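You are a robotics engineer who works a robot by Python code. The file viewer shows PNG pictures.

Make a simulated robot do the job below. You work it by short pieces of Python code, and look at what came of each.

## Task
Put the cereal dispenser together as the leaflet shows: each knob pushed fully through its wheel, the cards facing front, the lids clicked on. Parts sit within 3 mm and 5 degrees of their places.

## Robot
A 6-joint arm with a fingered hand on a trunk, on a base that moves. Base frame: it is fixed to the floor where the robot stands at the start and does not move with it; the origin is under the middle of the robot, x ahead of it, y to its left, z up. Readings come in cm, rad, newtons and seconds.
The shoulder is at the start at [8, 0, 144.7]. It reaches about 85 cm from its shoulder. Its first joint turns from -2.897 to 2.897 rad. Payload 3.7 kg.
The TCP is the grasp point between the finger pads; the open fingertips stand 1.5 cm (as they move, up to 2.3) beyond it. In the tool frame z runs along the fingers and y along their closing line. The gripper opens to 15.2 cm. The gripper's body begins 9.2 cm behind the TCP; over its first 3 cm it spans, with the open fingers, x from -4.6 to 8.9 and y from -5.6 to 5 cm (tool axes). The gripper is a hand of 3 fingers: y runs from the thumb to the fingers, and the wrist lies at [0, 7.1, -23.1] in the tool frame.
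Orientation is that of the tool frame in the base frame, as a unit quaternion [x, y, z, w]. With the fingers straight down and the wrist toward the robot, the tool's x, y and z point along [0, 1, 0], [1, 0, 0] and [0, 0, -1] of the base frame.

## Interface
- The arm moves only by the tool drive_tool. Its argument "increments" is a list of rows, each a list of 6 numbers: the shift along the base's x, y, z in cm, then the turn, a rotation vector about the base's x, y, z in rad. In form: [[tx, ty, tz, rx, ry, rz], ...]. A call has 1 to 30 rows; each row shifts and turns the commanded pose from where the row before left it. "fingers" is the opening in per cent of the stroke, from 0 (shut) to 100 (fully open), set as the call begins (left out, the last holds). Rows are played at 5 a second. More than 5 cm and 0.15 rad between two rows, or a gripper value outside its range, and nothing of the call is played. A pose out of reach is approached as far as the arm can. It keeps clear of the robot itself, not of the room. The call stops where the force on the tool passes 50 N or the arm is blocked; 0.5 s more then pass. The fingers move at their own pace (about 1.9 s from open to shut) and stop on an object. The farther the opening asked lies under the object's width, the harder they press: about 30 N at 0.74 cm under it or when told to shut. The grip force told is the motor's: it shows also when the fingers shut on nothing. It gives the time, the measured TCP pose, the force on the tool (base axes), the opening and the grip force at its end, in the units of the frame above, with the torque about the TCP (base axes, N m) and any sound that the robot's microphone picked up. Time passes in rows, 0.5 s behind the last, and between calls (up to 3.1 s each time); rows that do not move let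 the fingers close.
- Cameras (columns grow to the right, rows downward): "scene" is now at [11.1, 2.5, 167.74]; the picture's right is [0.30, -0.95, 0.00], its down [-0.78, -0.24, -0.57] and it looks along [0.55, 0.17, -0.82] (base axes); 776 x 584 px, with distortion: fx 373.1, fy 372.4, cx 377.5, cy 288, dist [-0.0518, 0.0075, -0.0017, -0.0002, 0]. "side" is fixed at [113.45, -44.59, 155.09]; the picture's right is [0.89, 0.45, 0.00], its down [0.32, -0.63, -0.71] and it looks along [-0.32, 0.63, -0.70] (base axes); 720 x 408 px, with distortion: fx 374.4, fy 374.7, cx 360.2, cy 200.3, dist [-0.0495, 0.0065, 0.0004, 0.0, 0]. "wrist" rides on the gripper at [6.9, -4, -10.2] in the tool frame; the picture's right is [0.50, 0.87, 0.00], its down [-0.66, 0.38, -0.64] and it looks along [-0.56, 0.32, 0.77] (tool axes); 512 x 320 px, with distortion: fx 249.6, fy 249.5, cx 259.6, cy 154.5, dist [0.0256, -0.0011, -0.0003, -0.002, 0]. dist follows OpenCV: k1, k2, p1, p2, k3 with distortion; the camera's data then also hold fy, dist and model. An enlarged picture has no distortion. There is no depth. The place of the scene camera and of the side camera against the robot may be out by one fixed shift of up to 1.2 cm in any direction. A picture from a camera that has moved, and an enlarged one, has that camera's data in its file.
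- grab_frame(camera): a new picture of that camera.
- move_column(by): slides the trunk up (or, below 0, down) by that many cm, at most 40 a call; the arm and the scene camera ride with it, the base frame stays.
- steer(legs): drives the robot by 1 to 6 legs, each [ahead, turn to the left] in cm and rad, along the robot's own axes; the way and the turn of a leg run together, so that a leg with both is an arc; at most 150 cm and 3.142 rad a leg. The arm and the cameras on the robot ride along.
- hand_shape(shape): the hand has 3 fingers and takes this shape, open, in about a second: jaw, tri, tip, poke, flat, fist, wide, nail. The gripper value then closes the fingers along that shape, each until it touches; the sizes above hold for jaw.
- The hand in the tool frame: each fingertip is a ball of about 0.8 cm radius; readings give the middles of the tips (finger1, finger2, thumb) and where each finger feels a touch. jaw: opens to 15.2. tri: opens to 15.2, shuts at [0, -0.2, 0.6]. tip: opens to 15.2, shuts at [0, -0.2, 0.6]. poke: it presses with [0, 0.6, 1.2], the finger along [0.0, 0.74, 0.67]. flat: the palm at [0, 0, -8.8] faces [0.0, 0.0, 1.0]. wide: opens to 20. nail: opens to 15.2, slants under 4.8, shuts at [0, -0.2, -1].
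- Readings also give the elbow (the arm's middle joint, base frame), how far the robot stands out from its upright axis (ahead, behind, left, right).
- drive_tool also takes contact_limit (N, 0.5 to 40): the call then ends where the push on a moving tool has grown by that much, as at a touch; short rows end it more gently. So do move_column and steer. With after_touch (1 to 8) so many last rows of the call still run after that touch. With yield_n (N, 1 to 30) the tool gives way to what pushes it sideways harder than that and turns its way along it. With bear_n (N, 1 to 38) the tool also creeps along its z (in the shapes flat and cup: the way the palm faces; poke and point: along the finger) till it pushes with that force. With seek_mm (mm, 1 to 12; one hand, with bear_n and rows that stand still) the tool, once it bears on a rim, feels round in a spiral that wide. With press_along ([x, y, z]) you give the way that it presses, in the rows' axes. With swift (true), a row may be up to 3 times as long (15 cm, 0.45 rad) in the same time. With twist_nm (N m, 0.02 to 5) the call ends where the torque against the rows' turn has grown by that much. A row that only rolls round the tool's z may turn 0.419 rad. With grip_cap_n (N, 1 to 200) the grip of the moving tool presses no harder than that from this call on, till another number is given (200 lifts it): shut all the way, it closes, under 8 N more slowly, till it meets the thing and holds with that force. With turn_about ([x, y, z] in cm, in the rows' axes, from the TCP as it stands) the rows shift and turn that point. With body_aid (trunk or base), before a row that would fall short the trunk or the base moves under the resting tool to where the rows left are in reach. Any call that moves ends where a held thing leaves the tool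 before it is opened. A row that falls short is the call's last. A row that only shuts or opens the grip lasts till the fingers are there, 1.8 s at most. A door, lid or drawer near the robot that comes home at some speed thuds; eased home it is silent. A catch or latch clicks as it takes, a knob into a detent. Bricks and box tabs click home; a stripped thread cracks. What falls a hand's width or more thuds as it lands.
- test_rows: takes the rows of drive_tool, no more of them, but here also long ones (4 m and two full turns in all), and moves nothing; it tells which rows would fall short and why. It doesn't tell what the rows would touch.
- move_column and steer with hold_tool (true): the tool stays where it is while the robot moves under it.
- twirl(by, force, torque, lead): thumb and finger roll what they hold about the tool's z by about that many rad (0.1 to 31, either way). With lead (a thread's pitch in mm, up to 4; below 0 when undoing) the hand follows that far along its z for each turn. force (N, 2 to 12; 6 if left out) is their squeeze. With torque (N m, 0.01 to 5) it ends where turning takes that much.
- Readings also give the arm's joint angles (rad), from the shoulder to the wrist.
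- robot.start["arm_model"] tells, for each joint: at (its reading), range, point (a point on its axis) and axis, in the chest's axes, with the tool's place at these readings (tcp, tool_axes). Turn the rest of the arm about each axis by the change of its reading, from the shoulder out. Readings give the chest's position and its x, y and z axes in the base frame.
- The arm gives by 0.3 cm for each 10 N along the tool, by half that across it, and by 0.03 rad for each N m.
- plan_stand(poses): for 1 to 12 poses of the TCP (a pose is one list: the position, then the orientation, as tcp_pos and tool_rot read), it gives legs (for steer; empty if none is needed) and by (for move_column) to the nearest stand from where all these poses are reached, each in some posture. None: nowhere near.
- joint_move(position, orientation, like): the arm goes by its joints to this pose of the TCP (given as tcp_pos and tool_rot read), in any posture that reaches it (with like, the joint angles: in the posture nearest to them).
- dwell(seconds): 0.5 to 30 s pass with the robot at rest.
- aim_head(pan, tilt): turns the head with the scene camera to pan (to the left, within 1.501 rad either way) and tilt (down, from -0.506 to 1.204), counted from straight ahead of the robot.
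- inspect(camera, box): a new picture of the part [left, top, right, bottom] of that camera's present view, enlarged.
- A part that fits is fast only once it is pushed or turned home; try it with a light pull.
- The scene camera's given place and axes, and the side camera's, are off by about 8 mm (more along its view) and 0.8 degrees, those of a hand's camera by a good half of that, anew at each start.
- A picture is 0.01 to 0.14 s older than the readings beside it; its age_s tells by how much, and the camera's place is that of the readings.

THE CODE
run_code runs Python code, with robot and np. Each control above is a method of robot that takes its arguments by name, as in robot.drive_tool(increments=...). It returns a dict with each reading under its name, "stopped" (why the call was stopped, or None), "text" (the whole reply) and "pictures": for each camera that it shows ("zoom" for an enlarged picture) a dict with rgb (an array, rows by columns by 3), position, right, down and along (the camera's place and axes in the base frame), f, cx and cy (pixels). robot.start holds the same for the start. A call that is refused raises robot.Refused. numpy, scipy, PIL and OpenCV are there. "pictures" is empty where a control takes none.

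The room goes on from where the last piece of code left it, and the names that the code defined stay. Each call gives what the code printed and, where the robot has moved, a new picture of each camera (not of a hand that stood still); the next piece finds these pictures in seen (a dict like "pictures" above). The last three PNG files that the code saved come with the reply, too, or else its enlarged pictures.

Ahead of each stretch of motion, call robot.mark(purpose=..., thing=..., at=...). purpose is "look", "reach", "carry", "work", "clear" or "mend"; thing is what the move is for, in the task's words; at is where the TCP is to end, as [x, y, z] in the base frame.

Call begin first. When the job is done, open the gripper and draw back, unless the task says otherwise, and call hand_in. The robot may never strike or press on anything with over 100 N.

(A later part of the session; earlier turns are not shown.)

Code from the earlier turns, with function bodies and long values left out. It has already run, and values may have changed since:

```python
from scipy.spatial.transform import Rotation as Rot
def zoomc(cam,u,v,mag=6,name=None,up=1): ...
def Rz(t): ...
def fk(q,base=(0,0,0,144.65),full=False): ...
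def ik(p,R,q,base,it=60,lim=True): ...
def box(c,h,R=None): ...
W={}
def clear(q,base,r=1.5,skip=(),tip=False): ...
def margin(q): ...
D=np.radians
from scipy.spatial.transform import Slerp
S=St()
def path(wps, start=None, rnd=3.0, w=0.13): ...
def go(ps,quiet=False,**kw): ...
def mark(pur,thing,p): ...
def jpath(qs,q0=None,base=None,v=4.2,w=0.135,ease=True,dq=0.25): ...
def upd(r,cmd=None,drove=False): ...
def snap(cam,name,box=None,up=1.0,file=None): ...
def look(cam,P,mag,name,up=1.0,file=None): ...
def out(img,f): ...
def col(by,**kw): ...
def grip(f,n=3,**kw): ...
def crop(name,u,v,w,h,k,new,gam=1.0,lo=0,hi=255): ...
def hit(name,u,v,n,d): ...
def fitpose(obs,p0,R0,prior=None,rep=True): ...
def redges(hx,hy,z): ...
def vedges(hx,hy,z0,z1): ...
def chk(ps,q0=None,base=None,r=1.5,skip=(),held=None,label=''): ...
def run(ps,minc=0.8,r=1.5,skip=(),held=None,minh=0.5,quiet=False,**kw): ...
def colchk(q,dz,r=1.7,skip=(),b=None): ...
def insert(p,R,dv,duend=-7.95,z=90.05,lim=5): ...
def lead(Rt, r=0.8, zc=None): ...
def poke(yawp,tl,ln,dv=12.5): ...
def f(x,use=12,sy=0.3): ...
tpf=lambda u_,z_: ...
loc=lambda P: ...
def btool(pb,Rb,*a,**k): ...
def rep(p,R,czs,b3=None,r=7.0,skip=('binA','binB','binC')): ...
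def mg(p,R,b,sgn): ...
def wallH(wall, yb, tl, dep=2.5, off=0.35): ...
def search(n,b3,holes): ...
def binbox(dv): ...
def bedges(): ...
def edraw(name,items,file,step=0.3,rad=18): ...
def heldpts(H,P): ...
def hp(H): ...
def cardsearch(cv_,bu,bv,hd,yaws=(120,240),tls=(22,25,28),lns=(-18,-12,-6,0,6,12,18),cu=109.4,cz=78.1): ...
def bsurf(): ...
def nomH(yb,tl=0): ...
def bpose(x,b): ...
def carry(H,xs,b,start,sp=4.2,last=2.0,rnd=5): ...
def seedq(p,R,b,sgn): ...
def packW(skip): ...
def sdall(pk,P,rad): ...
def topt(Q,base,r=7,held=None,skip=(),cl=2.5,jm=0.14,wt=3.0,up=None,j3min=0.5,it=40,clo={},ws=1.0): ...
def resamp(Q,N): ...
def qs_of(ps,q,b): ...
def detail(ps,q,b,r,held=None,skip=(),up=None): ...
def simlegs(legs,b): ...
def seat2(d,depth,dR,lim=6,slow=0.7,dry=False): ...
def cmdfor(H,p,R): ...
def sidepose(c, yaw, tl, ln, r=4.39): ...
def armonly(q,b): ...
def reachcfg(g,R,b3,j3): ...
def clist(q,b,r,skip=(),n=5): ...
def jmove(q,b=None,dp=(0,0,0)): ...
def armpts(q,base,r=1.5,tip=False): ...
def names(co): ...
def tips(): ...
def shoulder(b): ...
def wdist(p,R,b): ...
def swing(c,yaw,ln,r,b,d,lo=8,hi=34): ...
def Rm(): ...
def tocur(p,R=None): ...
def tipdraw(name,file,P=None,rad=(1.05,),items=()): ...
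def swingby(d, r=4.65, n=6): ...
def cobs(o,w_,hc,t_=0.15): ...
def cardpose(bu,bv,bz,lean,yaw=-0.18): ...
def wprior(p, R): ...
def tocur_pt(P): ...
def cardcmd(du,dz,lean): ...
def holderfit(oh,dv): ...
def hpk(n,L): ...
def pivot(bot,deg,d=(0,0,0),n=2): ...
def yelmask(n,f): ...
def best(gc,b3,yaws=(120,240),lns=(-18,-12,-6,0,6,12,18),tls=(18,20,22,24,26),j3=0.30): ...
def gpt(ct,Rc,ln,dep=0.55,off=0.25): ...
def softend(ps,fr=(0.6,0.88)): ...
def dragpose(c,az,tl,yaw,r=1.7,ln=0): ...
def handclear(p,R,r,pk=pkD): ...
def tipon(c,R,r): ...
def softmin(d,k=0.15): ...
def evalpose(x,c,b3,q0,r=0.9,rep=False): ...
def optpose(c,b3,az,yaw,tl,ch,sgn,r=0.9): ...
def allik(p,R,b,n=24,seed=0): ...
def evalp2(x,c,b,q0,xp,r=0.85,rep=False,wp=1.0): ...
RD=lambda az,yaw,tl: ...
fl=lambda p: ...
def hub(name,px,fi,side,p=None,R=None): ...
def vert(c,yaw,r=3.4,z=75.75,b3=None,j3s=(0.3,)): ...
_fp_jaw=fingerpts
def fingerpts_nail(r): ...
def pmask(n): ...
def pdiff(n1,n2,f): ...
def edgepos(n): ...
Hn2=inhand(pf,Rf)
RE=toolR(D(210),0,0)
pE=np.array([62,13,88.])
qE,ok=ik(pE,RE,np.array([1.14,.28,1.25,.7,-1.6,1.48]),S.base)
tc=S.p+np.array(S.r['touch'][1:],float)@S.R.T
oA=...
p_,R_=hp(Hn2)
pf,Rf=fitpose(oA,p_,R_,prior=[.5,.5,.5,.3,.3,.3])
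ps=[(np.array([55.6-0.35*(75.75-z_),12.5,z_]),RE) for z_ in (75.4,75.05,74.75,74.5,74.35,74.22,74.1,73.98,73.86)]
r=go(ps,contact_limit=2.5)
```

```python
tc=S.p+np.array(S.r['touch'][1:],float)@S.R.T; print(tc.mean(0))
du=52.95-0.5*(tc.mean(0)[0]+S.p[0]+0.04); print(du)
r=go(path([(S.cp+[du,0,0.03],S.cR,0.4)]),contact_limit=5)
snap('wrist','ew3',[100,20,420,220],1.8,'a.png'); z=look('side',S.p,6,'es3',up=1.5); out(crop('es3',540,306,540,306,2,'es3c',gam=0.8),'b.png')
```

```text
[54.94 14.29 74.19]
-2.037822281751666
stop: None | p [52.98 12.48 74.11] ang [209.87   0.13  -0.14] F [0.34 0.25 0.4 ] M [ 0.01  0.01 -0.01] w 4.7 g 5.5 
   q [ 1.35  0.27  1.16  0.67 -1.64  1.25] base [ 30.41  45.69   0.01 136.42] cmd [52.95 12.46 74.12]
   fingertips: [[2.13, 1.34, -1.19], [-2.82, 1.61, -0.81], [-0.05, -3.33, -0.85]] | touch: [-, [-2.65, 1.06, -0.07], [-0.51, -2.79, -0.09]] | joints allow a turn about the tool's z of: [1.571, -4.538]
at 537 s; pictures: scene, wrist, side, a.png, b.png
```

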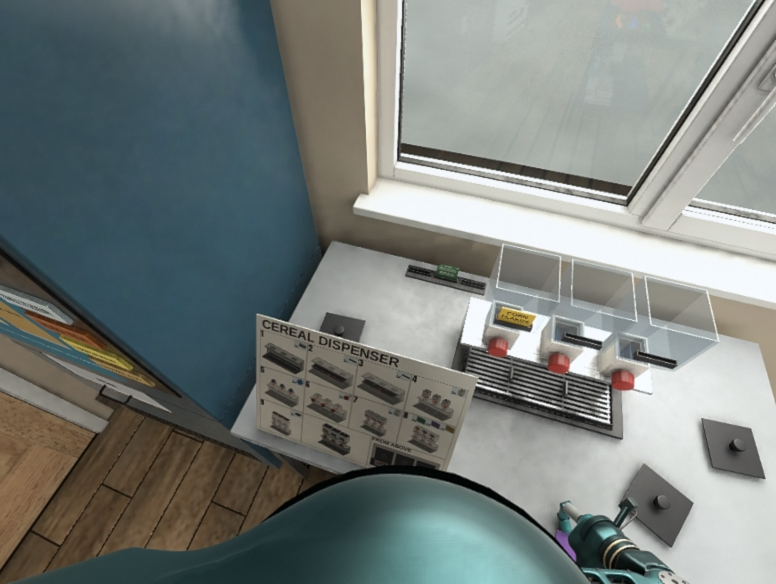

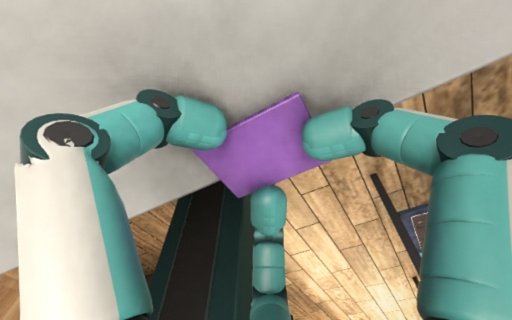

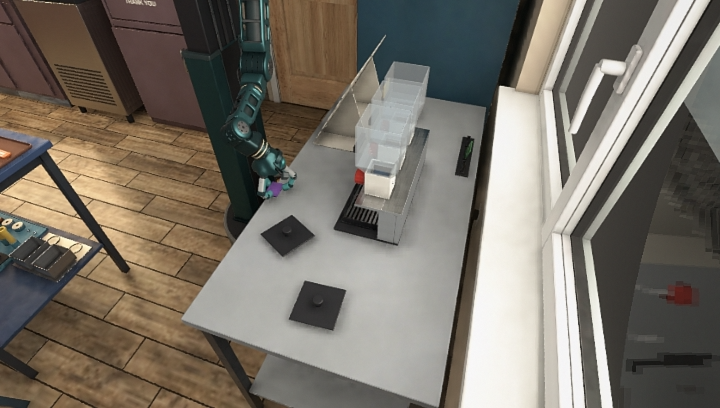

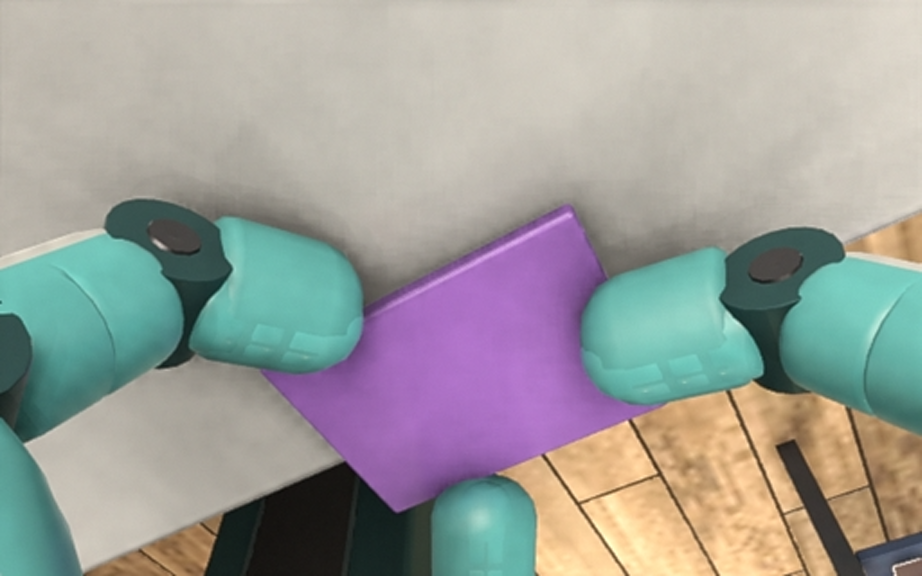

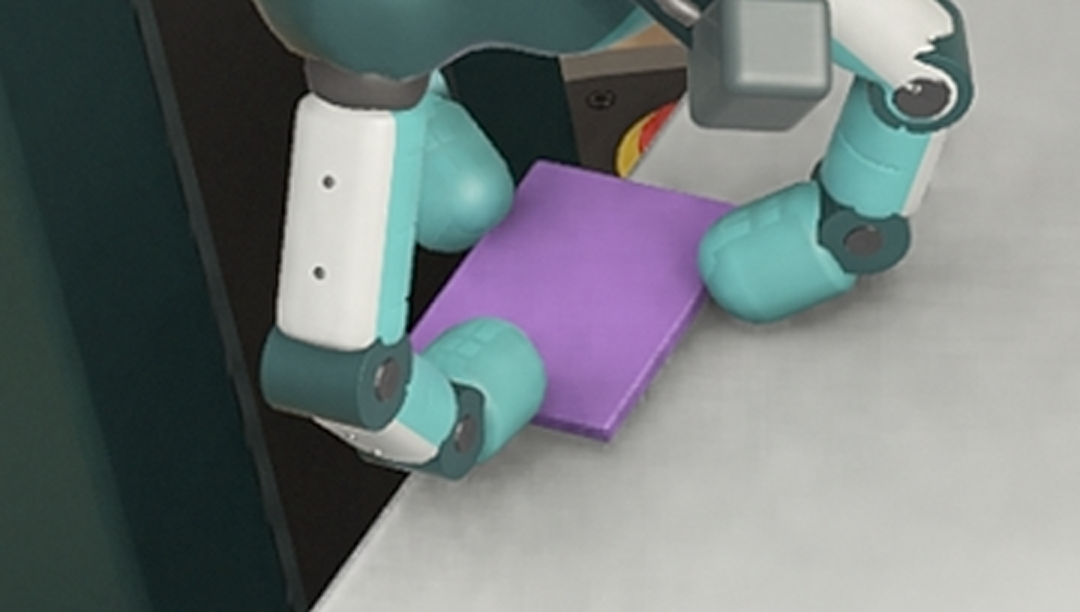

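```python
cs1=[hit('es3c',538,160,[0,0,1],74.33),hit('es3c',606,430,[0,0,1],74.33)]; ed=[hit('es3c',a,b,[0,0,1],74.0) for a,b in ((630,175),(410,472),(312,608))]
cw=[hit('ew3',397,513,[0,0,1],74.25),hit('ew3',573,213,[0,0,1],74.25)]; ew=[hit('ew3',a,b,[0,0,1],73.92) for a,b in ((343,462),(80,572),(846,244))]
print(np.round(cs1,2),np.round(ed,2),np.round(cw,2),np.round(ew,2))
m1=np.mean(cs1,0)[0]-np.mean(ed,0)[0]; m2=np.mean(cw,0)[0]-np.mean(ew,0)[0]; print('margin',m1,m2)
if min(m1,m2)>0.4:
    grip(18,2,grip_cap_n=1)
    mark('clear','OAT RINGS card',S.cp+[0,0,3])
    r=go([(S.cp+[0,0,z_],S.cR) for z_ in (0.12,0.28,0.45,0.9,1.8,3.0)],fingers=37)
    snap('wrist','ew4',[100,20,420,220],1.8,'a.png'); z=look('side',np.array([53,12.5,74.3]),6,'es4',up=1.5); out(crop('es4',540,306,540,306,2,'es4c',gam=0.8),'b.png')
```

```text
[[50.88 15.98 74.33]
 [55.28  9.96 74.33]] [[52.45 16.45 74.  ]
 [52.31  8.22 74.  ]
 [52.29  4.72 74.  ]] [[50.71 15.87 74.25]
 [55.11  9.86 74.25]] [[52.27 16.19 73.92]
 [52.38 23.69 73.92]
 [52.26  6.34 73.92]]
margin 0.730911825621753 0.6078421913148233
stop: None | p [53.03 12.5  74.12] ang [209.92   0.05  -0.16] F [-0.74  0.42  0.1 ] M [ 0.02 -0.    0.03] w 4.72 g 1.2 
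   q [ 1.35  0.27  1.16  0.67 -1.64  1.25] base [ 30.41  45.7    0.01 136.42] cmd [52.95 12.46 74.12]
   mean force: [0.16, 0.06, 0.31] | fingertips: [[2.32, 1.39, -1.14], [-2.81, 1.65, -0.94], [-0.05, -3.33, -0.85]] | touch: [[1.83, 1.28, -0.36], [-2.69, 1.08, -0.18], [-0.54, -2.85, -0.15]] | joints allow a turn about the tool's z of: [1.571, -4.538]
stop: None | p [53.01 12.56 77.22] ang [209.88   0.14  -0.18] F [0.11 0.08 0.1 ] M [-0.03  0.01 -0.01] w 5.58 g 0.0 
   q [ 1.35  0.24  1.32  0.68 -1.75  1.33] base [ 30.41  45.7    0.01 136.43] cmd [52.95 12.46 77.12]
   fingertips: [[3.05, 1.76, -0.41], [-3.13, 1.85, -0.37], [0.05, -3.58, -0.48]] | joints allow a turn about the tool's z of: [1.571, -0.524]
at 539 s; pictures: scene, wrist, side, a.png, b.png
```

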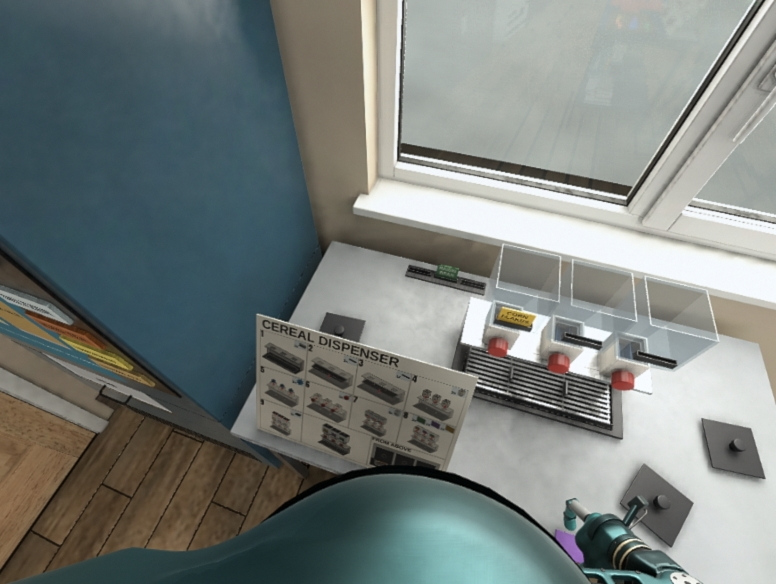

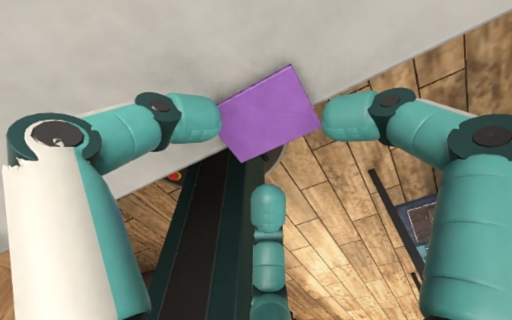

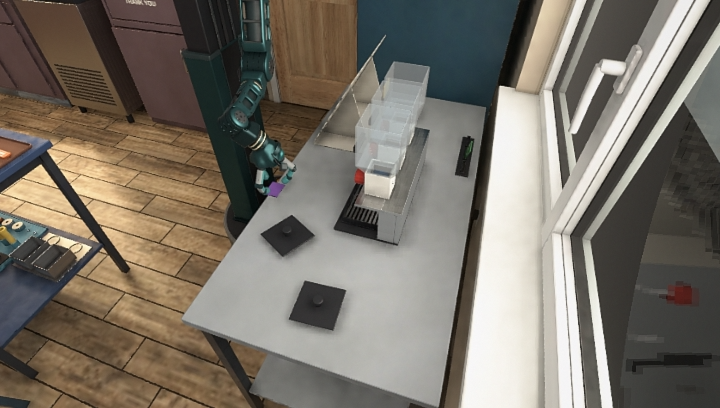

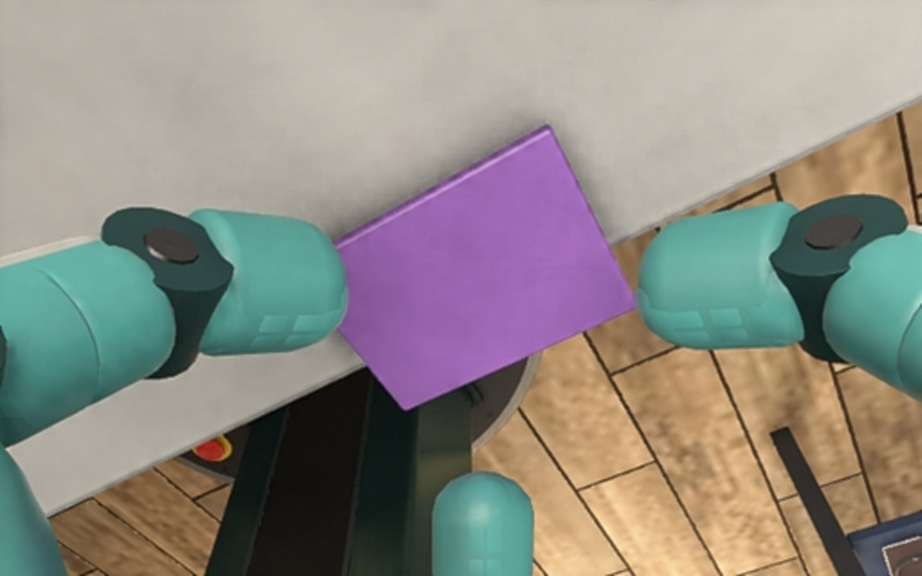

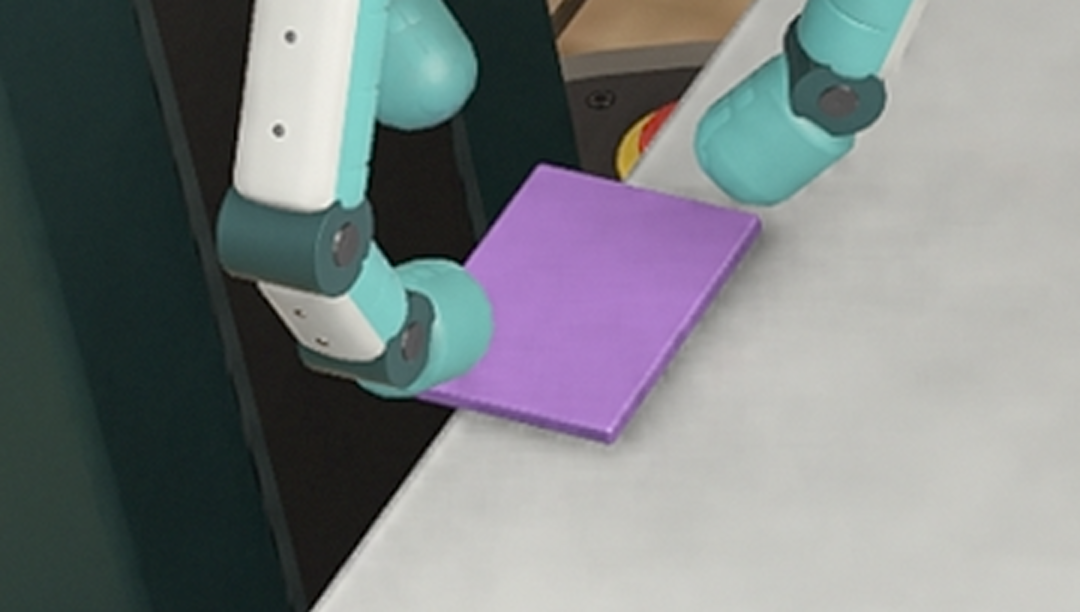

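```python
fingerpts=_fp_jaw
oe=[('ew4',405,411,(3,2.2,0)),('ew4',552,130,(-3,-2.2,0)),('ew4',636,306,(-3,2.2,0))]
pe_,Re_=fitpose(oe,np.array([52.95,12.9,74.3]),Rz(D(90)),prior=[1,1,.08,.003,.003,.2])
oe=[('es4c',538,163,(3,2.2,0)),('es4c',760,217,(3,-2.2,0)),('es4c',608,432,(-3,-2.2,0))]
ps_,Rs_=fitpose(oe,np.array([52.95,12.9,74.33]),Rz(D(90)),prior=[1,1,.02,.003,.003,.2])
print([np.round(hit('ew4',a,b,[0,0,1],pe_[2]-.33),2) for a,b in ((50,515),(365,368),(618,244),(920,97))])
cE=np.array([51.45,12.9,74.12]); PHI=24
gE,RB=sidepose(cE,240,90+PHI,0)
for ch in (72,76,80,84,88,92):
    b=S.base[:3]+(ch,); q,ok=ik(gE,RB,np.array([1.75,.45,1.8,2.6,-1.7,1.2]),b); q2,ok2=ik(gE-9*RB[:,2],RB,q,b); print(ch,np.round(q,2),ok,np.round(fk(q,b,True)[2][2]),'pre',np.round(q2,2),ok2)
for tl in (60,75,90):
    g_,R_=sidepose(np.array([46,12.9,80]),240,tl,0); q=np.array([1.6,.2,1.4,1.6,-1.7,1.3]); o=[]
    for ch in (136,125,115,105,95,85,78):
        q,ok=ik(g_,R_,q,S.base[:3]+(ch,)); o.append((ch,round(margin(q),2) if ok else None))
    print(tl,o)
```

```text
fit [53.05 12.9  74.25] rpy [-0.01 -0.02 89.89] res [1.  0.7 2.5]
fit [53.15 12.9  74.33] rpy [ 0.04  0.05 89.97] res [1.8 2.9 1. ]
[array([52.33, 26.84, 73.92]), array([52.21, 16.14, 73.92]), array([52.27,  9.74, 73.92]), array([52.3 ,  3.86, 73.92])]
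72 [ 1.74  0.47  1.89  2.65 -1.59  1.25] True [35. 27. 43.] pre [ 1.93  0.46  1.74  2.78 -1.8   1.32] True
76 [ 1.74  0.4   1.83  2.64 -1.71  1.19] True [36. 29. 46.] pre [ 1.93  0.41  1.66  2.77 -1.92  1.27] True
80 [ 1.74  0.35  1.74  2.63 -1.82  1.12] True [36. 31. 49.] pre [ 1.93  0.38  1.56  2.75 -2.01  1.22] False
84 [ 1.74  0.32  1.64  2.61 -1.94  1.05] True [36. 32. 53.] pre [ 1.94  0.36  1.41  2.71 -2.01  1.15] False
88 [ 1.74  0.29  1.52  2.57 -2.01  0.97] False [36. 33. 56.] pre [ 1.95  0.38  1.2   2.65 -2.01  1.05] False
92 [ 1.74  0.29  1.36  2.52 -2.01  0.86] False [36. 33. 60.] pre [ 2.    0.46  0.8   2.45 -2.01  0.82] False
60 [(136, None), (125, None), (115, None), (105, None), (95, None), (85, None), (78, 0.08)]
75 [(136, None), (125, None), (115, None), (105, None), (95, None), (85, 0.04), (78, 0.18)]
90 [(136, None), (125, None), (115, None), (105, None), (95, None), (85, 0.09), (78, 0.25)]
at 539 s; pictures: none, as the robot has not moved
```

```python
snap('side','full',None,1.5,'a.png')
print('cart foot',hit('full',205,407,[0,0,1],0),'top corner at z75',hit('full',87,216,[0,0,1],75),'z85',hit('full',87,216,[0,0,1],85),'lower shelf z30',hit('full',166,366,[0,0,1],20))
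print('column',[np.round(hit('full',a,b,[0,1,0],38),1) for a,b in ((378,70),(415,275),(335,95),(385,300),(290,88))])
def holdrange(g,R,q,chs):
    o=[];Q=[]
    for ch in chs:
        b=S.base[:3]+(ch,); q2,ok=ik(g,R,q,b,80)
        if not ok or (Q and np.abs(q2-q).max()>0.9): return -1,Q
        q=q2; o.append(min(margin(q),q[2]-0.55)); Q.append(q)
    return min(o),Q
res=[]
for az in (-90,-70,-50,-30):
  for tl in (50,65,80):
    for yaw in (240,270,300):
      for pos in ((46,-2,80),(46,-10,84),(60,0,90),(64,-4,92)):
        R=RD(az,yaw,tl); m,Q=holdrange(np.array(pos,float),R,S.q,(136,126,116,106,96,86,76))
        if m>0.08: res.append((round(m,2),az,tl,yaw,pos,np.round(Q[0],2),np.round(Q[-1],2)))
res.sort(key=lambda x:-x[0])
for x in res[:30]: print(x)
```

```text
cart foot [-36.69   3.48   0.  ] top corner at z75 [-39.96  10.25  75.  ] z85 [-22.1    1.31  85.  ] lower shelf z30 [-41.94   4.03  20.  ]
column [array([ 37. ,  38. , 111.4]), array([35.5, 38. , 52.2]), array([ 24.3,  38. , 104.2]), array([22.5, 38. , 38. ]), array([ 12.2,  38. , 104.2])]
(np.float64(0.43), -50, 80, 240, (64, -4, 92), array([ 1.41,  0.27,  0.98,  1.9 , -1.23,  0.1 ]), array([ 1.41,  1.18,  1.96,  1.14, -1.39,  2.1 ]))
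(0.4, -50, 65, 240, (64, -4, 92), array([ 1.4 ,  0.23,  1.28,  1.56, -1.11,  0.62]), array([ 1.4 ,  1.36,  1.8 ,  1.11, -1.61,  2.26]))
(0.34, -30, 65, 240, (60, 0, 90), array([ 1.6 ,  0.35,  1.03,  1.52, -1.65,  0.47]), array([ 1.6 ,  1.32,  1.73,  1.66, -1.61,  2.14]))
(0.33, -90, 65, 240, (46, -10, 84), array([ 1.53,  0.2 ,  1.  ,  2.06, -0.63,  0.06]), array([ 1.53,  1.12,  2.11,  0.55, -1.68,  2.28]))
(np.float64(0.32), -30, 65, 240, (64, -4, 92), array([ 1.51,  0.49,  0.87,  1.54, -1.56,  0.45]), array([ 1.51,  1.41,  1.49,  1.56, -1.6 ,  1.99]))
(0.3, -50, 65, 240, (60, 0, 90), array([ 1.5 ,  0.1 ,  1.38,  1.57, -1.21,  0.58]), array([ 1.5 ,  1.3 ,  2.02,  1.22, -1.67,  2.41]))
(0.3, -50, 80, 270, (64, -4, 92), array([ 1.43,  0.26,  1.14,  1.49, -1.24, -0.02]), array([ 1.43,  1.29,  1.85,  1.25, -1.7 ,  1.68]))
(0.29, -70, 80, 240, (64, -4, 92), array([ 1.2 ,  0.13,  1.19,  2.2 , -0.72, -0.13]), array([ 1.2 ,  1.18,  2.12,  0.56, -1.52,  2.18]))
(0.28, -50, 80, 240, (60, 0, 90), array([ 1.52,  0.15,  1.07,  1.87, -1.33,  0.1 ]), array([ 1.52,  1.11,  2.17,  1.22, -1.44,  2.23]))
(0.27, -50, 80, 270, (60, 0, 90), array([ 1.53,  0.13,  1.24,  1.48, -1.33, -0.06]), array([ 1.53,  1.22,  2.07,  1.38, -1.73,  1.83]))
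(0.26, -90, 80, 270, (46, -10, 84), array([ 1.56,  0.25,  0.81,  1.96, -0.75, -0.5 ]), array([ 1.56,  1.04,  2.17,  0.7 , -1.75,  1.72]))
(0.26, -70, 65, 240, (64, -4, 92), array([ 1.2 ,  0.1 ,  1.45,  1.53, -0.56,  0.69]), array([ 1.2 ,  1.36,  1.96,  0.57, -1.75,  2.33]))
(0.23, -70, 50, 240, (46, -10, 84), array([ 1.7 ,  0.34,  1.03,  1.4 , -1.06,  0.72]), array([ 1.7 ,  1.3 ,  1.76,  1.07, -1.78,  2.32]))
(0.21, -50, 50, 240, (64, -4, 92), array([ 1.37,  0.28,  1.42,  1.24, -1.16,  1.08]), array([ 1.37,  1.53,  1.55,  1.09, -1.79,  2.33]))
(0.21, -30, 50, 240, (64, -4, 92), array([ 1.46,  0.49,  1.08,  1.32, -1.54,  0.83]), array([ 1.46,  1.59,  1.24,  1.47, -1.8 ,  2.07]))
(np.float64(0.2), -70, 65, 240, (46, -10, 84), array([ 1.73,  0.36,  0.75,  1.76, -1.13,  0.17]), array([ 1.73,  1.13,  1.96,  1.1 , -1.58,  2.19]))
(0.19, -50, 50, 240, (46, -2, 80), array([ 1.84,  0.34,  0.85,  1.34, -1.48,  0.45]), array([ 1.84,  1.18,  1.91,  1.56, -1.82,  2.33]))
(0.18, -70, 80, 270, (64, -4, 92), array([ 1.23,  0.11,  1.35,  1.5 , -0.7 ,  0.09]), array([ 1.23,  1.28,  2.03,  0.73, -1.83,  1.8 ]))
(0.18, -30, 50, 240, (60, 0, 90), array([ 1.55,  0.35,  1.25,  1.32, -1.63,  0.82]), array([ 1.55,  1.49,  1.53,  1.6 , -1.82,  2.26]))
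(0.18, -30, 80, 270, (60, 0, 90), array([ 1.62,  0.42,  0.8 ,  1.37, -1.73, -0.27]), array([ 1.62,  1.25,  1.75,  1.77, -1.73,  1.55]))
(0.17, -70, 65, 240, (46, -2, 80), array([ 1.78,  0.15,  0.89,  1.77, -1.18,  0.11]), array([ 1.78,  0.99,  2.33,  1.15, -1.68,  2.4 ]))
(0.14, -90, 50, 240, (46, -10, 84), array([ 1.54,  0.21,  1.22,  1.33, -0.57,  0.94]), array([ 1.54,  1.29,  1.91,  0.58, -1.86,  2.42]))
(0.14, -50, 50, 240, (60, 0, 90), array([ 1.46,  0.14,  1.54,  1.26, -1.23,  1.03]), array([ 1.46,  1.46,  1.8 ,  1.22, -1.86,  2.5 ]))
(0.13, -70, 65, 270, (46, -10, 84), array([ 1.74,  0.36,  0.89,  1.34, -1.18,  0.07]), array([ 1.74,  1.23,  1.83,  1.23, -1.87,  1.78]))
(0.12, -70, 50, 240, (64, -4, 92), array([ 1.2 ,  0.17,  1.58,  0.95, -0.72,  1.42]), array([ 1.2 ,  1.52,  1.71,  0.6 , -1.89,  2.44]))
(0.12, -50, 65, 270, (64, -4, 92), array([ 1.4 ,  0.27,  1.34,  1.21, -1.3 ,  0.43]), array([ 1.4 ,  1.46,  1.64,  1.26, -1.89,  1.82]))
(0.11, -90, 50, 240, (64, -4, 92), array([ 1.  ,  0.17,  1.58,  0.08, -0.43,  2.31]), array([ 1.  ,  1.52,  1.7 ,  0.03, -1.9 ,  2.39]))
(0.11, -70, 50, 240, (46, -2, 80), array([ 1.74,  0.11,  1.19,  1.43, -1.08,  0.64]), array([ 1.74,  1.16,  2.16,  1.17, -1.89,  2.56]))
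(0.11, -70, 65, 240, (60, 0, 90), array([ 1.28, -0.04,  1.54,  1.6 , -0.64,  0.6 ]), array([ 1.28,  1.32,  2.18,  0.68, -1.89,  2.46]))
(0.09, -70, 80, 240, (60, 0, 90), array([ 1.28, -0.01,  1.27,  2.17, -0.82, -0.13]), array([ 1.28,  1.13,  2.34,  0.65, -1.65,  2.29]))
at 539 s; pictures: a.png
```

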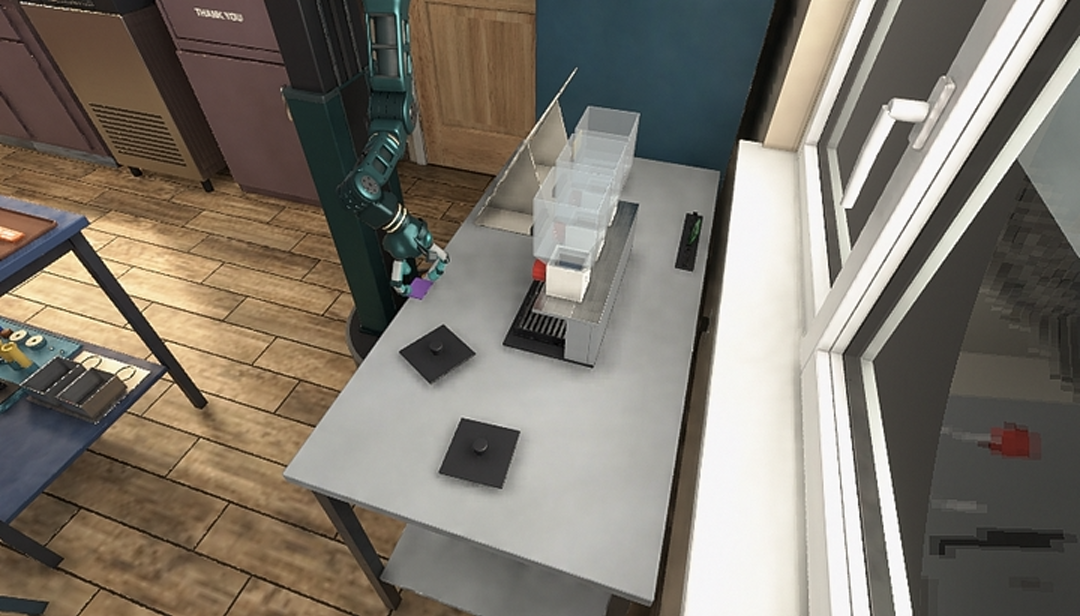

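```python
W['cf']=box([53.05,12.9,74.17],[2.2,3,0.17])
pH,RH=np.array([45.,1.,82.]),RD(-45,240,58)
m,Qh=holdrange(pH,RH,S.q,(136.4,126,116,106,96.4)); print(m,np.round(Qh,2))
ps=path([(S.cp+[-1.5,-1,2.5],Slerp([0,1],Rot.from_matrix([S.cR,RH]))(0.12).as_matrix(),2.5),(pH,RH,2.5)])
chk(ps,r=4.5); print([clear(q,S.base[:3]+(c,),8.4,(),True) for q,c in zip(Qh,(136.4,126,116,106,96.4))])
if m>0.1 and chk.c>1.2:
    mark('mend','OAT RINGS card',gE)
    r=run(ps,minc=1.2,r=4.5,grip_cap_n=200)
    if not r['stopped']:
        r=robot.hand_shape(shape='jaw'); upd(r,(S.cp,S.cR))
        col(-40,hold_tool=True)
```

```text
0.21915638778960167 [[ 1.94  0.31  0.85  1.38 -1.67  0.3 ]
 [ 1.94  0.19  1.44  1.45 -1.75  0.77]
 [ 1.94  0.23  1.77  1.52 -1.78  1.15]
 [ 1.94  0.36  1.99  1.6  -1.79  1.51]
 [ 1.94  0.57  2.1   1.66 -1.77  1.83]]
 rows 10 bad [] margin 0.22 jump 0.17 clear (2.45, 'cf', 0)  q [ 1.94  0.31  0.84  1.38 -1.67  0.3 ]
[(9.15, 'table'), (9.15, 'table'), (9.15, 'table'), (9.15, 'table'), (9.15, 'table')]
 rows 10 bad [] margin 0.22 jump 0.17 clear (2.45, 'cf', 0)  q [ 1.94  0.31  0.84  1.38 -1.67  0.3 ]
stop: None | p [45.07  1.04 82.05] ang [178.01  37.05 -48.88] F [-0.36  0.26 -0.3 ] M [ 0.02 -0.    0.02] w 5.58 g 0.0 
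   q [ 1.94  0.31  0.84  1.38 -1.68  0.29] base [ 30.41  45.7    0.01 136.43] cmd [45.  1. 82.]
   fingertips: [[3.05, 1.76, -0.41], [-3.13, 1.85, -0.37], [0.05, -3.58, -0.48]] | joints allow a turn about the tool's z of: [2.094, -3.665]
stop: None | p [45.08  1.02 82.03] ang [178.24  37.   -48.59] F [-0.08  0.11  0.4 ] M [-0.    0.04  0.  ] w 15.11 g 0.0 
   q [ 1.94  0.57  2.1   1.67 -1.77  1.83] base [30.41 45.7   0.01 96.43] cmd [45.  1. 82.]
   fingertips: [[7.34, 4.18, 0.59], [-7.34, 4.21, 0.56], [-0.02, -8.47, 0.58]]
at 549 s; pictures: scene, wrist, side
```

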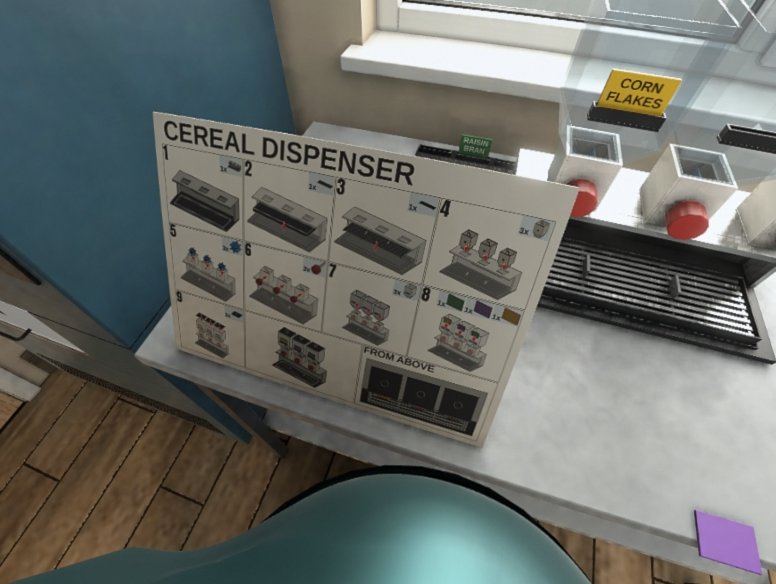

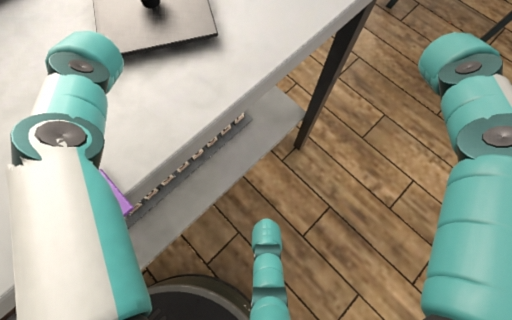

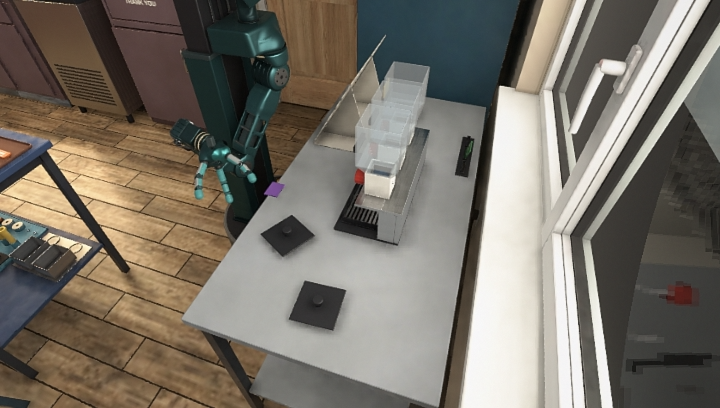

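```python
zoomc('scene',455,335,6,'a.png',1.2); zoomc('scene',258,340,3.6,'b.png',1.3)
z=look('side',np.array([42,42,96]),3,'sh1',up=1.5); edraw('sh1',[([([52.3,30,z_],[52.3,60,z_]) for z_ in (74,88,96)],np.zeros(3),np.eye(3),(255,255,0)),([([46,38,z_],[46,53,z_]) for z_ in (88,96)],np.zeros(3),np.eye(3),(255,0,0))],'c.png',step=1)
print(S.r['text'])
```

```text
t: 549.1
tcp_pos: [44.29, 8.3, 82.05]
tool_rot: [0.736, -0.472, 0.485, 0.025]
wrist_force: [-0.1, 0.1, 0.4]
moment: [-0.01, 0.04, 0.0]
width: 15.11
grasp_force: 0.0
shape: jaw
fingertips: [[7.34, 4.18, 0.59], [-7.34, 4.21, 0.56], [-0.02, -8.47, 0.58]]
joint angles: [1.937, 0.567, 0.0, 2.101, 1.665, -1.77, 1.826]
elbow: [26.19, 30.65, 69.64]
trunk travel left (down, up): [-32.5, 51.5]
robot x, y, heading: [22.73, 49.92, 0.17]
stands out: [26.8, 26.8, 30.4, 53.1]
chest position: [22.75, 50.02, 96.39]
chest axes: [[0.9861, 0.166, 0.0], [-0.166, 0.9861, 0.0002], [0.0, -0.0002, 1.0]]
head pan, tilt: [0.302, 0.963]
at 549 s; pictures: a.png, b.png, c.png
```

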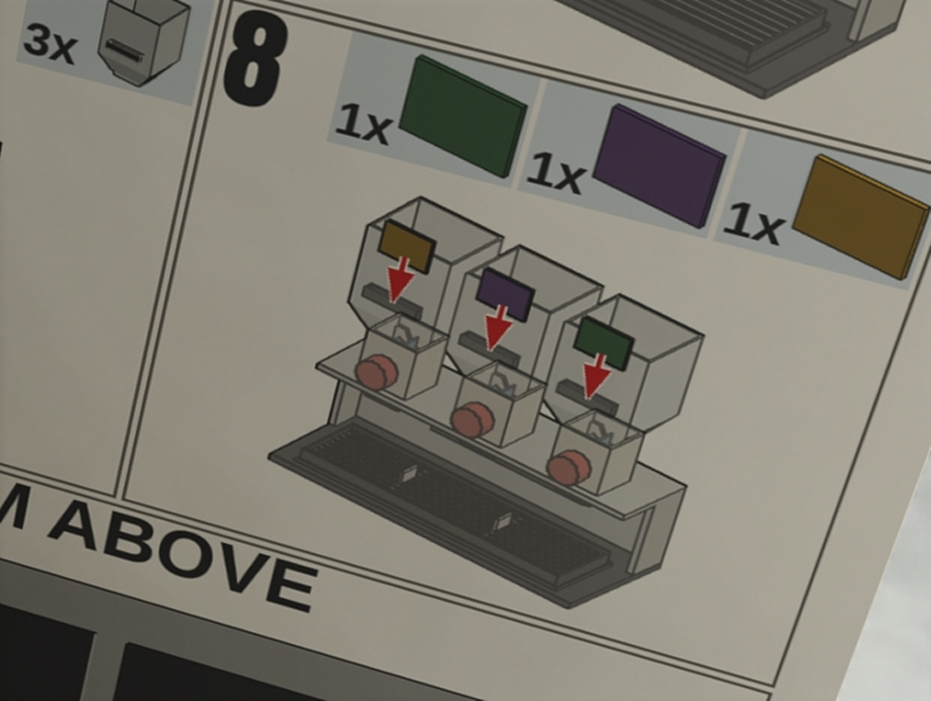

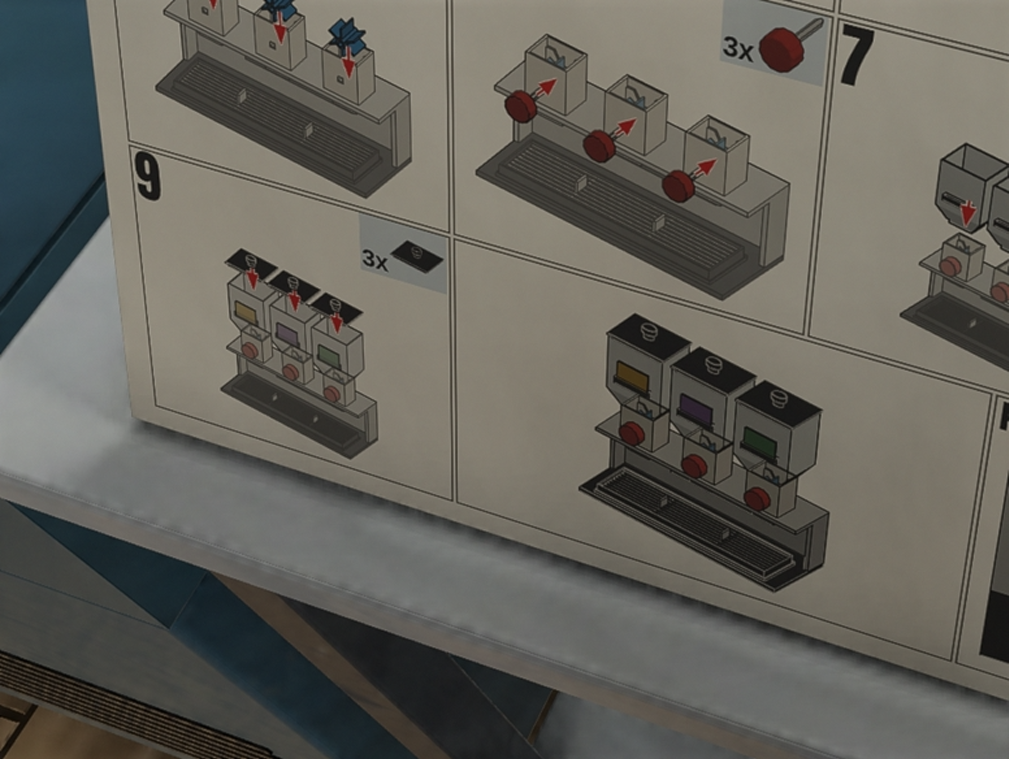

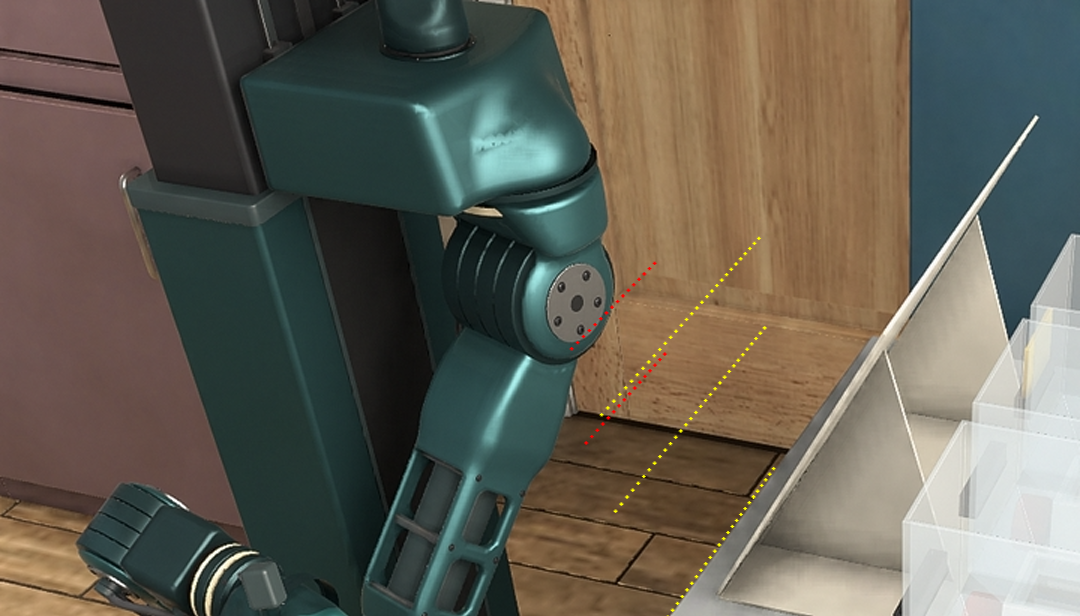

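```python
bL=S.base[:3]+(76.0,)
qg,ok=ik(gE,RB,np.array([1.74,0.4,1.83,2.64,-1.71,1.19]),bL); qp,ok2=ik(gE-7*RB[:,2],RB,qg,bL); print(qg,qp,ok,ok2)
ps=jpath([qp],v=3.2,w=0.13,dq=0.2); cc=colchk(qp,76.0-S.base[3],r=4.7); print(len(ps),cc)
chk(ps,r=8.4)
if cc[0]>2.5 and chk.c>2:
    r=run(ps,minc=2,r=8.4,fingers=50.5)
    if not r['stopped']:
        col(76.0-S.base[3])
        snap('wrist','bw1',None,2,'a.png'); z=look('side',np.array([50,12.9,73]),6,'bs1',up=1.5); tipdraw('bs1','b.png',rad=(0.8,))
```

```text
[ 1.74  0.4   1.83  2.64 -1.71  1.19] [ 1.89  0.41  1.7   2.74 -1.87  1.25] True True
11 (2.0, 'cf', np.float64(-10.7))
 rows 11 bad [] margin 0.12 jump 0.11 clear (1.8, 'cf', 5)  q [ 1.89  0.41  1.7   2.74 -1.87  1.25]
at 549 s; pictures: none, as the robot has not moved
```

```python
CL=74.5; bL=S.base[:3]+(CL,)
qg,ok=ik(gE,RB,qg,bL); qp,ok2=ik(gE-8.7*RB[:,2],RB,qg,bL); print(qg,qp,ok,ok2)
ps=jpath([qp],v=3.2,w=0.13,dq=0.2); cc=colchk(qp,CL-S.base[3],r=4.7); print(len(ps),cc)
chk(ps,r=8.4)
if cc[0]>2.5 and chk.c>2:
    r=run(ps,minc=2,r=8.4,fingers=50.5)
    if not r['stopped']:
        col(CL-S.base[3])
        snap('wrist','bw1',None,2,'a.png'); z=look('side',np.array([50,12.9,73]),6,'bs1',up=1.5); tipdraw('bs1','b.png',rad=(0.8,))
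```

```text
[ 1.74  0.43  1.85  2.65 -1.66  1.21] [ 1.93  0.43  1.7   2.77 -1.87  1.29] True True
11 (3.54, 'cf', np.float64(-12.0))
 rows 11 bad [] margin 0.09 jump 0.12 clear (2.7, 'cf', 5)  q [ 1.93  0.43  1.7   2.77 -1.87  1.29]
 rows 11 bad [] margin 0.09 jump 0.12 clear (2.7, 'cf', 5)  q [ 1.93  0.43  1.7   2.77 -1.87  1.29]
stop: None | p [43.98 12.85 90.29] ang [  60.49   65.67 -179.6 ] F [ 0.05 -0.31 -0.2 ] M [ 0.02 -0.01 -0.01] w 7.63 g 0.0 
   q [ 1.92  0.43  1.7   2.77 -1.87  1.28] base [30.41 45.7   0.01 96.45] cmd [43.85 12.9  90.26]
   fingertips: [[4.02, 2.29, 0.51], [-3.95, 2.32, 0.64], [0.01, -4.68, 0.71]] | joints allow a turn about the tool's z of: [1.745, -0.175]
stop: None | p [43.97 12.81 68.36] ang [  60.53   65.87 -179.52] F [ 0.05 -0.31 -0.5 ] M [ 0.01 -0.01  0.01] w 7.63 g 0.0 
   q [ 1.92  0.43  1.7   2.77 -1.86  1.28] base [30.41 45.7   0.01 74.46] cmd [43.85 12.9  68.31]
   fingertips: [[4.02, 2.29, 0.51], [-3.95, 2.32, 0.64], [0.01, -4.68, 0.71]]
at 555 s; pictures: scene, wrist, side, a.png, b.png
```

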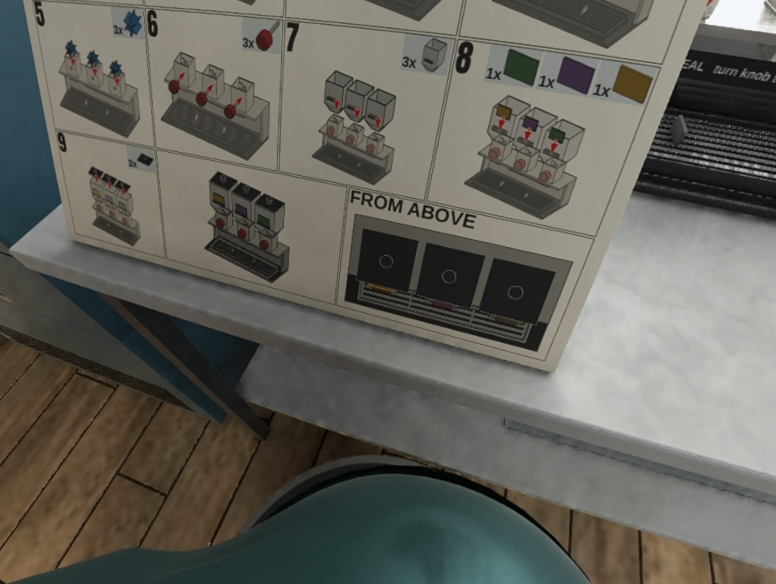

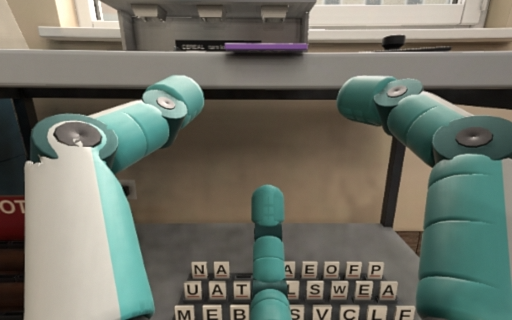

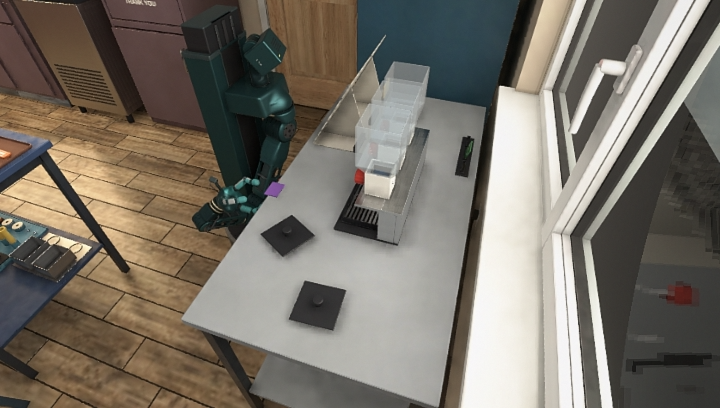

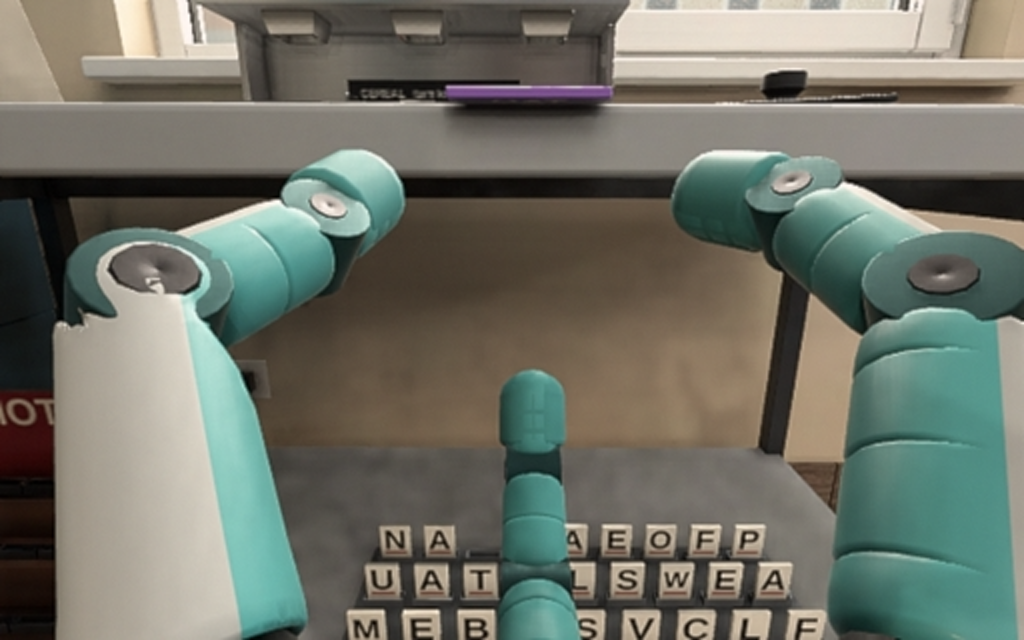

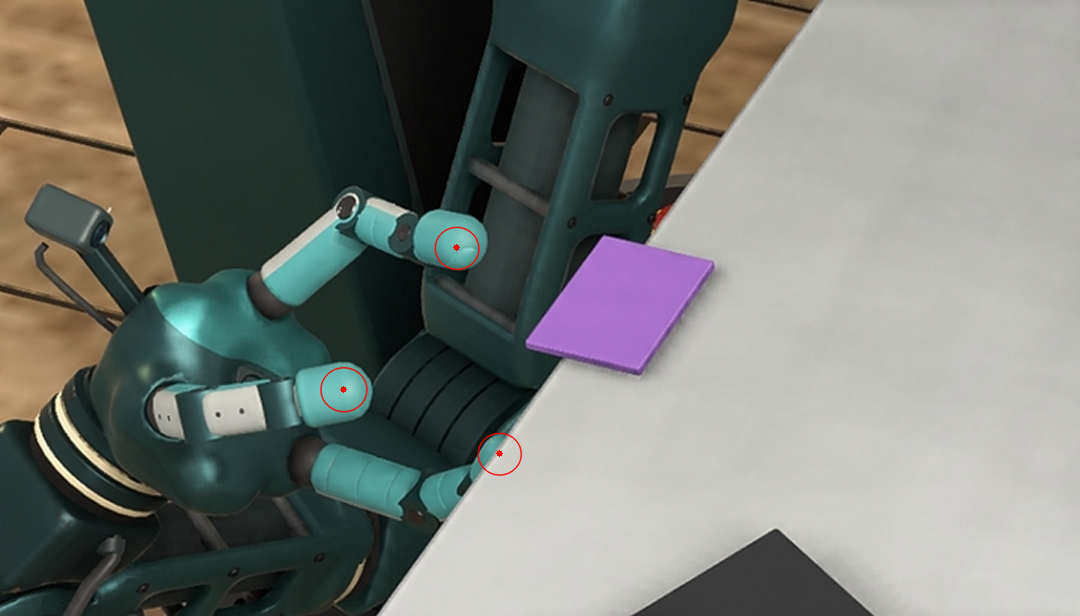

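```python
print([np.round(hit('bw1',a,b,[1,0,0],52.3),2) for a,b in ((640,105),(640,178),(300,103),(250,177))],[np.round(hit('bw1',a,b,[1,0,0],50.85),2) for a,b in ((446,86),(446,98),(612,87),(612,98))])
ps=path([(gE+[-4.0,0,-0.3],RB,1.5),(gE+[-2.1,0,0],RB,1.0)],rnd=1.0)
r=run(ps,minc=0.3,r=4.9,fingers=54,grip_cap_n=4)
print(tips())
Ebox=redges(2.2,3,0.165)+redges(2.2,3,-0.165)+vedges(2.2,3,-0.165,0.165)
snap('wrist','bw2',[130,20,400,190],1.8); tipdraw('bw2','a.png',rad=(0.8,),items=[(Ebox,np.array([53.05,12.9,74.12]),np.eye(3),(255,255,0))])
z=look('side',np.array([51,12.9,74]),6,'bs2',up=1.5); crop('bs2',540,306,540,306,2,'bs2c'); tipdraw('bs2c','b.png',rad=(0.8,))
```

```text
[array([52.3 ,  8.5 , 73.95]), array([52.3 ,  8.32, 71.22]), array([52.3, 21.6, 74. ]), array([52.3 , 23.9 , 71.25])] [array([50.85, 15.79, 74.41]), array([50.85, 15.8 , 74.01]), array([50.85,  9.88, 74.38]), array([50.85,  9.86, 74.02])]
 rows 7 bad [] margin 0.10 jump 0.04 clear (1.12, 'cf', 6)  q [ 1.79  0.44  1.84  2.68 -1.69  1.24]
stop: None | p [49.9  12.79 71.76] ang [  60.54   65.84 -179.43] F [-0.74  0.42  0.  ] M [-0.01  0.03  0.  ] w 8.08 g 0.1 
   q [ 1.78  0.43  1.83  2.68 -1.68  1.23] base [30.41 45.7   0.01 74.42] cmd [49.69 12.9  71.87]
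   fingertips: [[4.21, 2.43, 0.56], [-4.29, 2.41, 0.64], [0.0, -4.95, 0.66]] | joints allow a turn about the tool's z of: [1.571, -0.698]
[[49.4   8.58 74.2 ]
 [52.5  12.85 67.53]
 [49.51 17.08 74.29]]
at 557 s; pictures: scene, wrist, side, a.png, b.png
```

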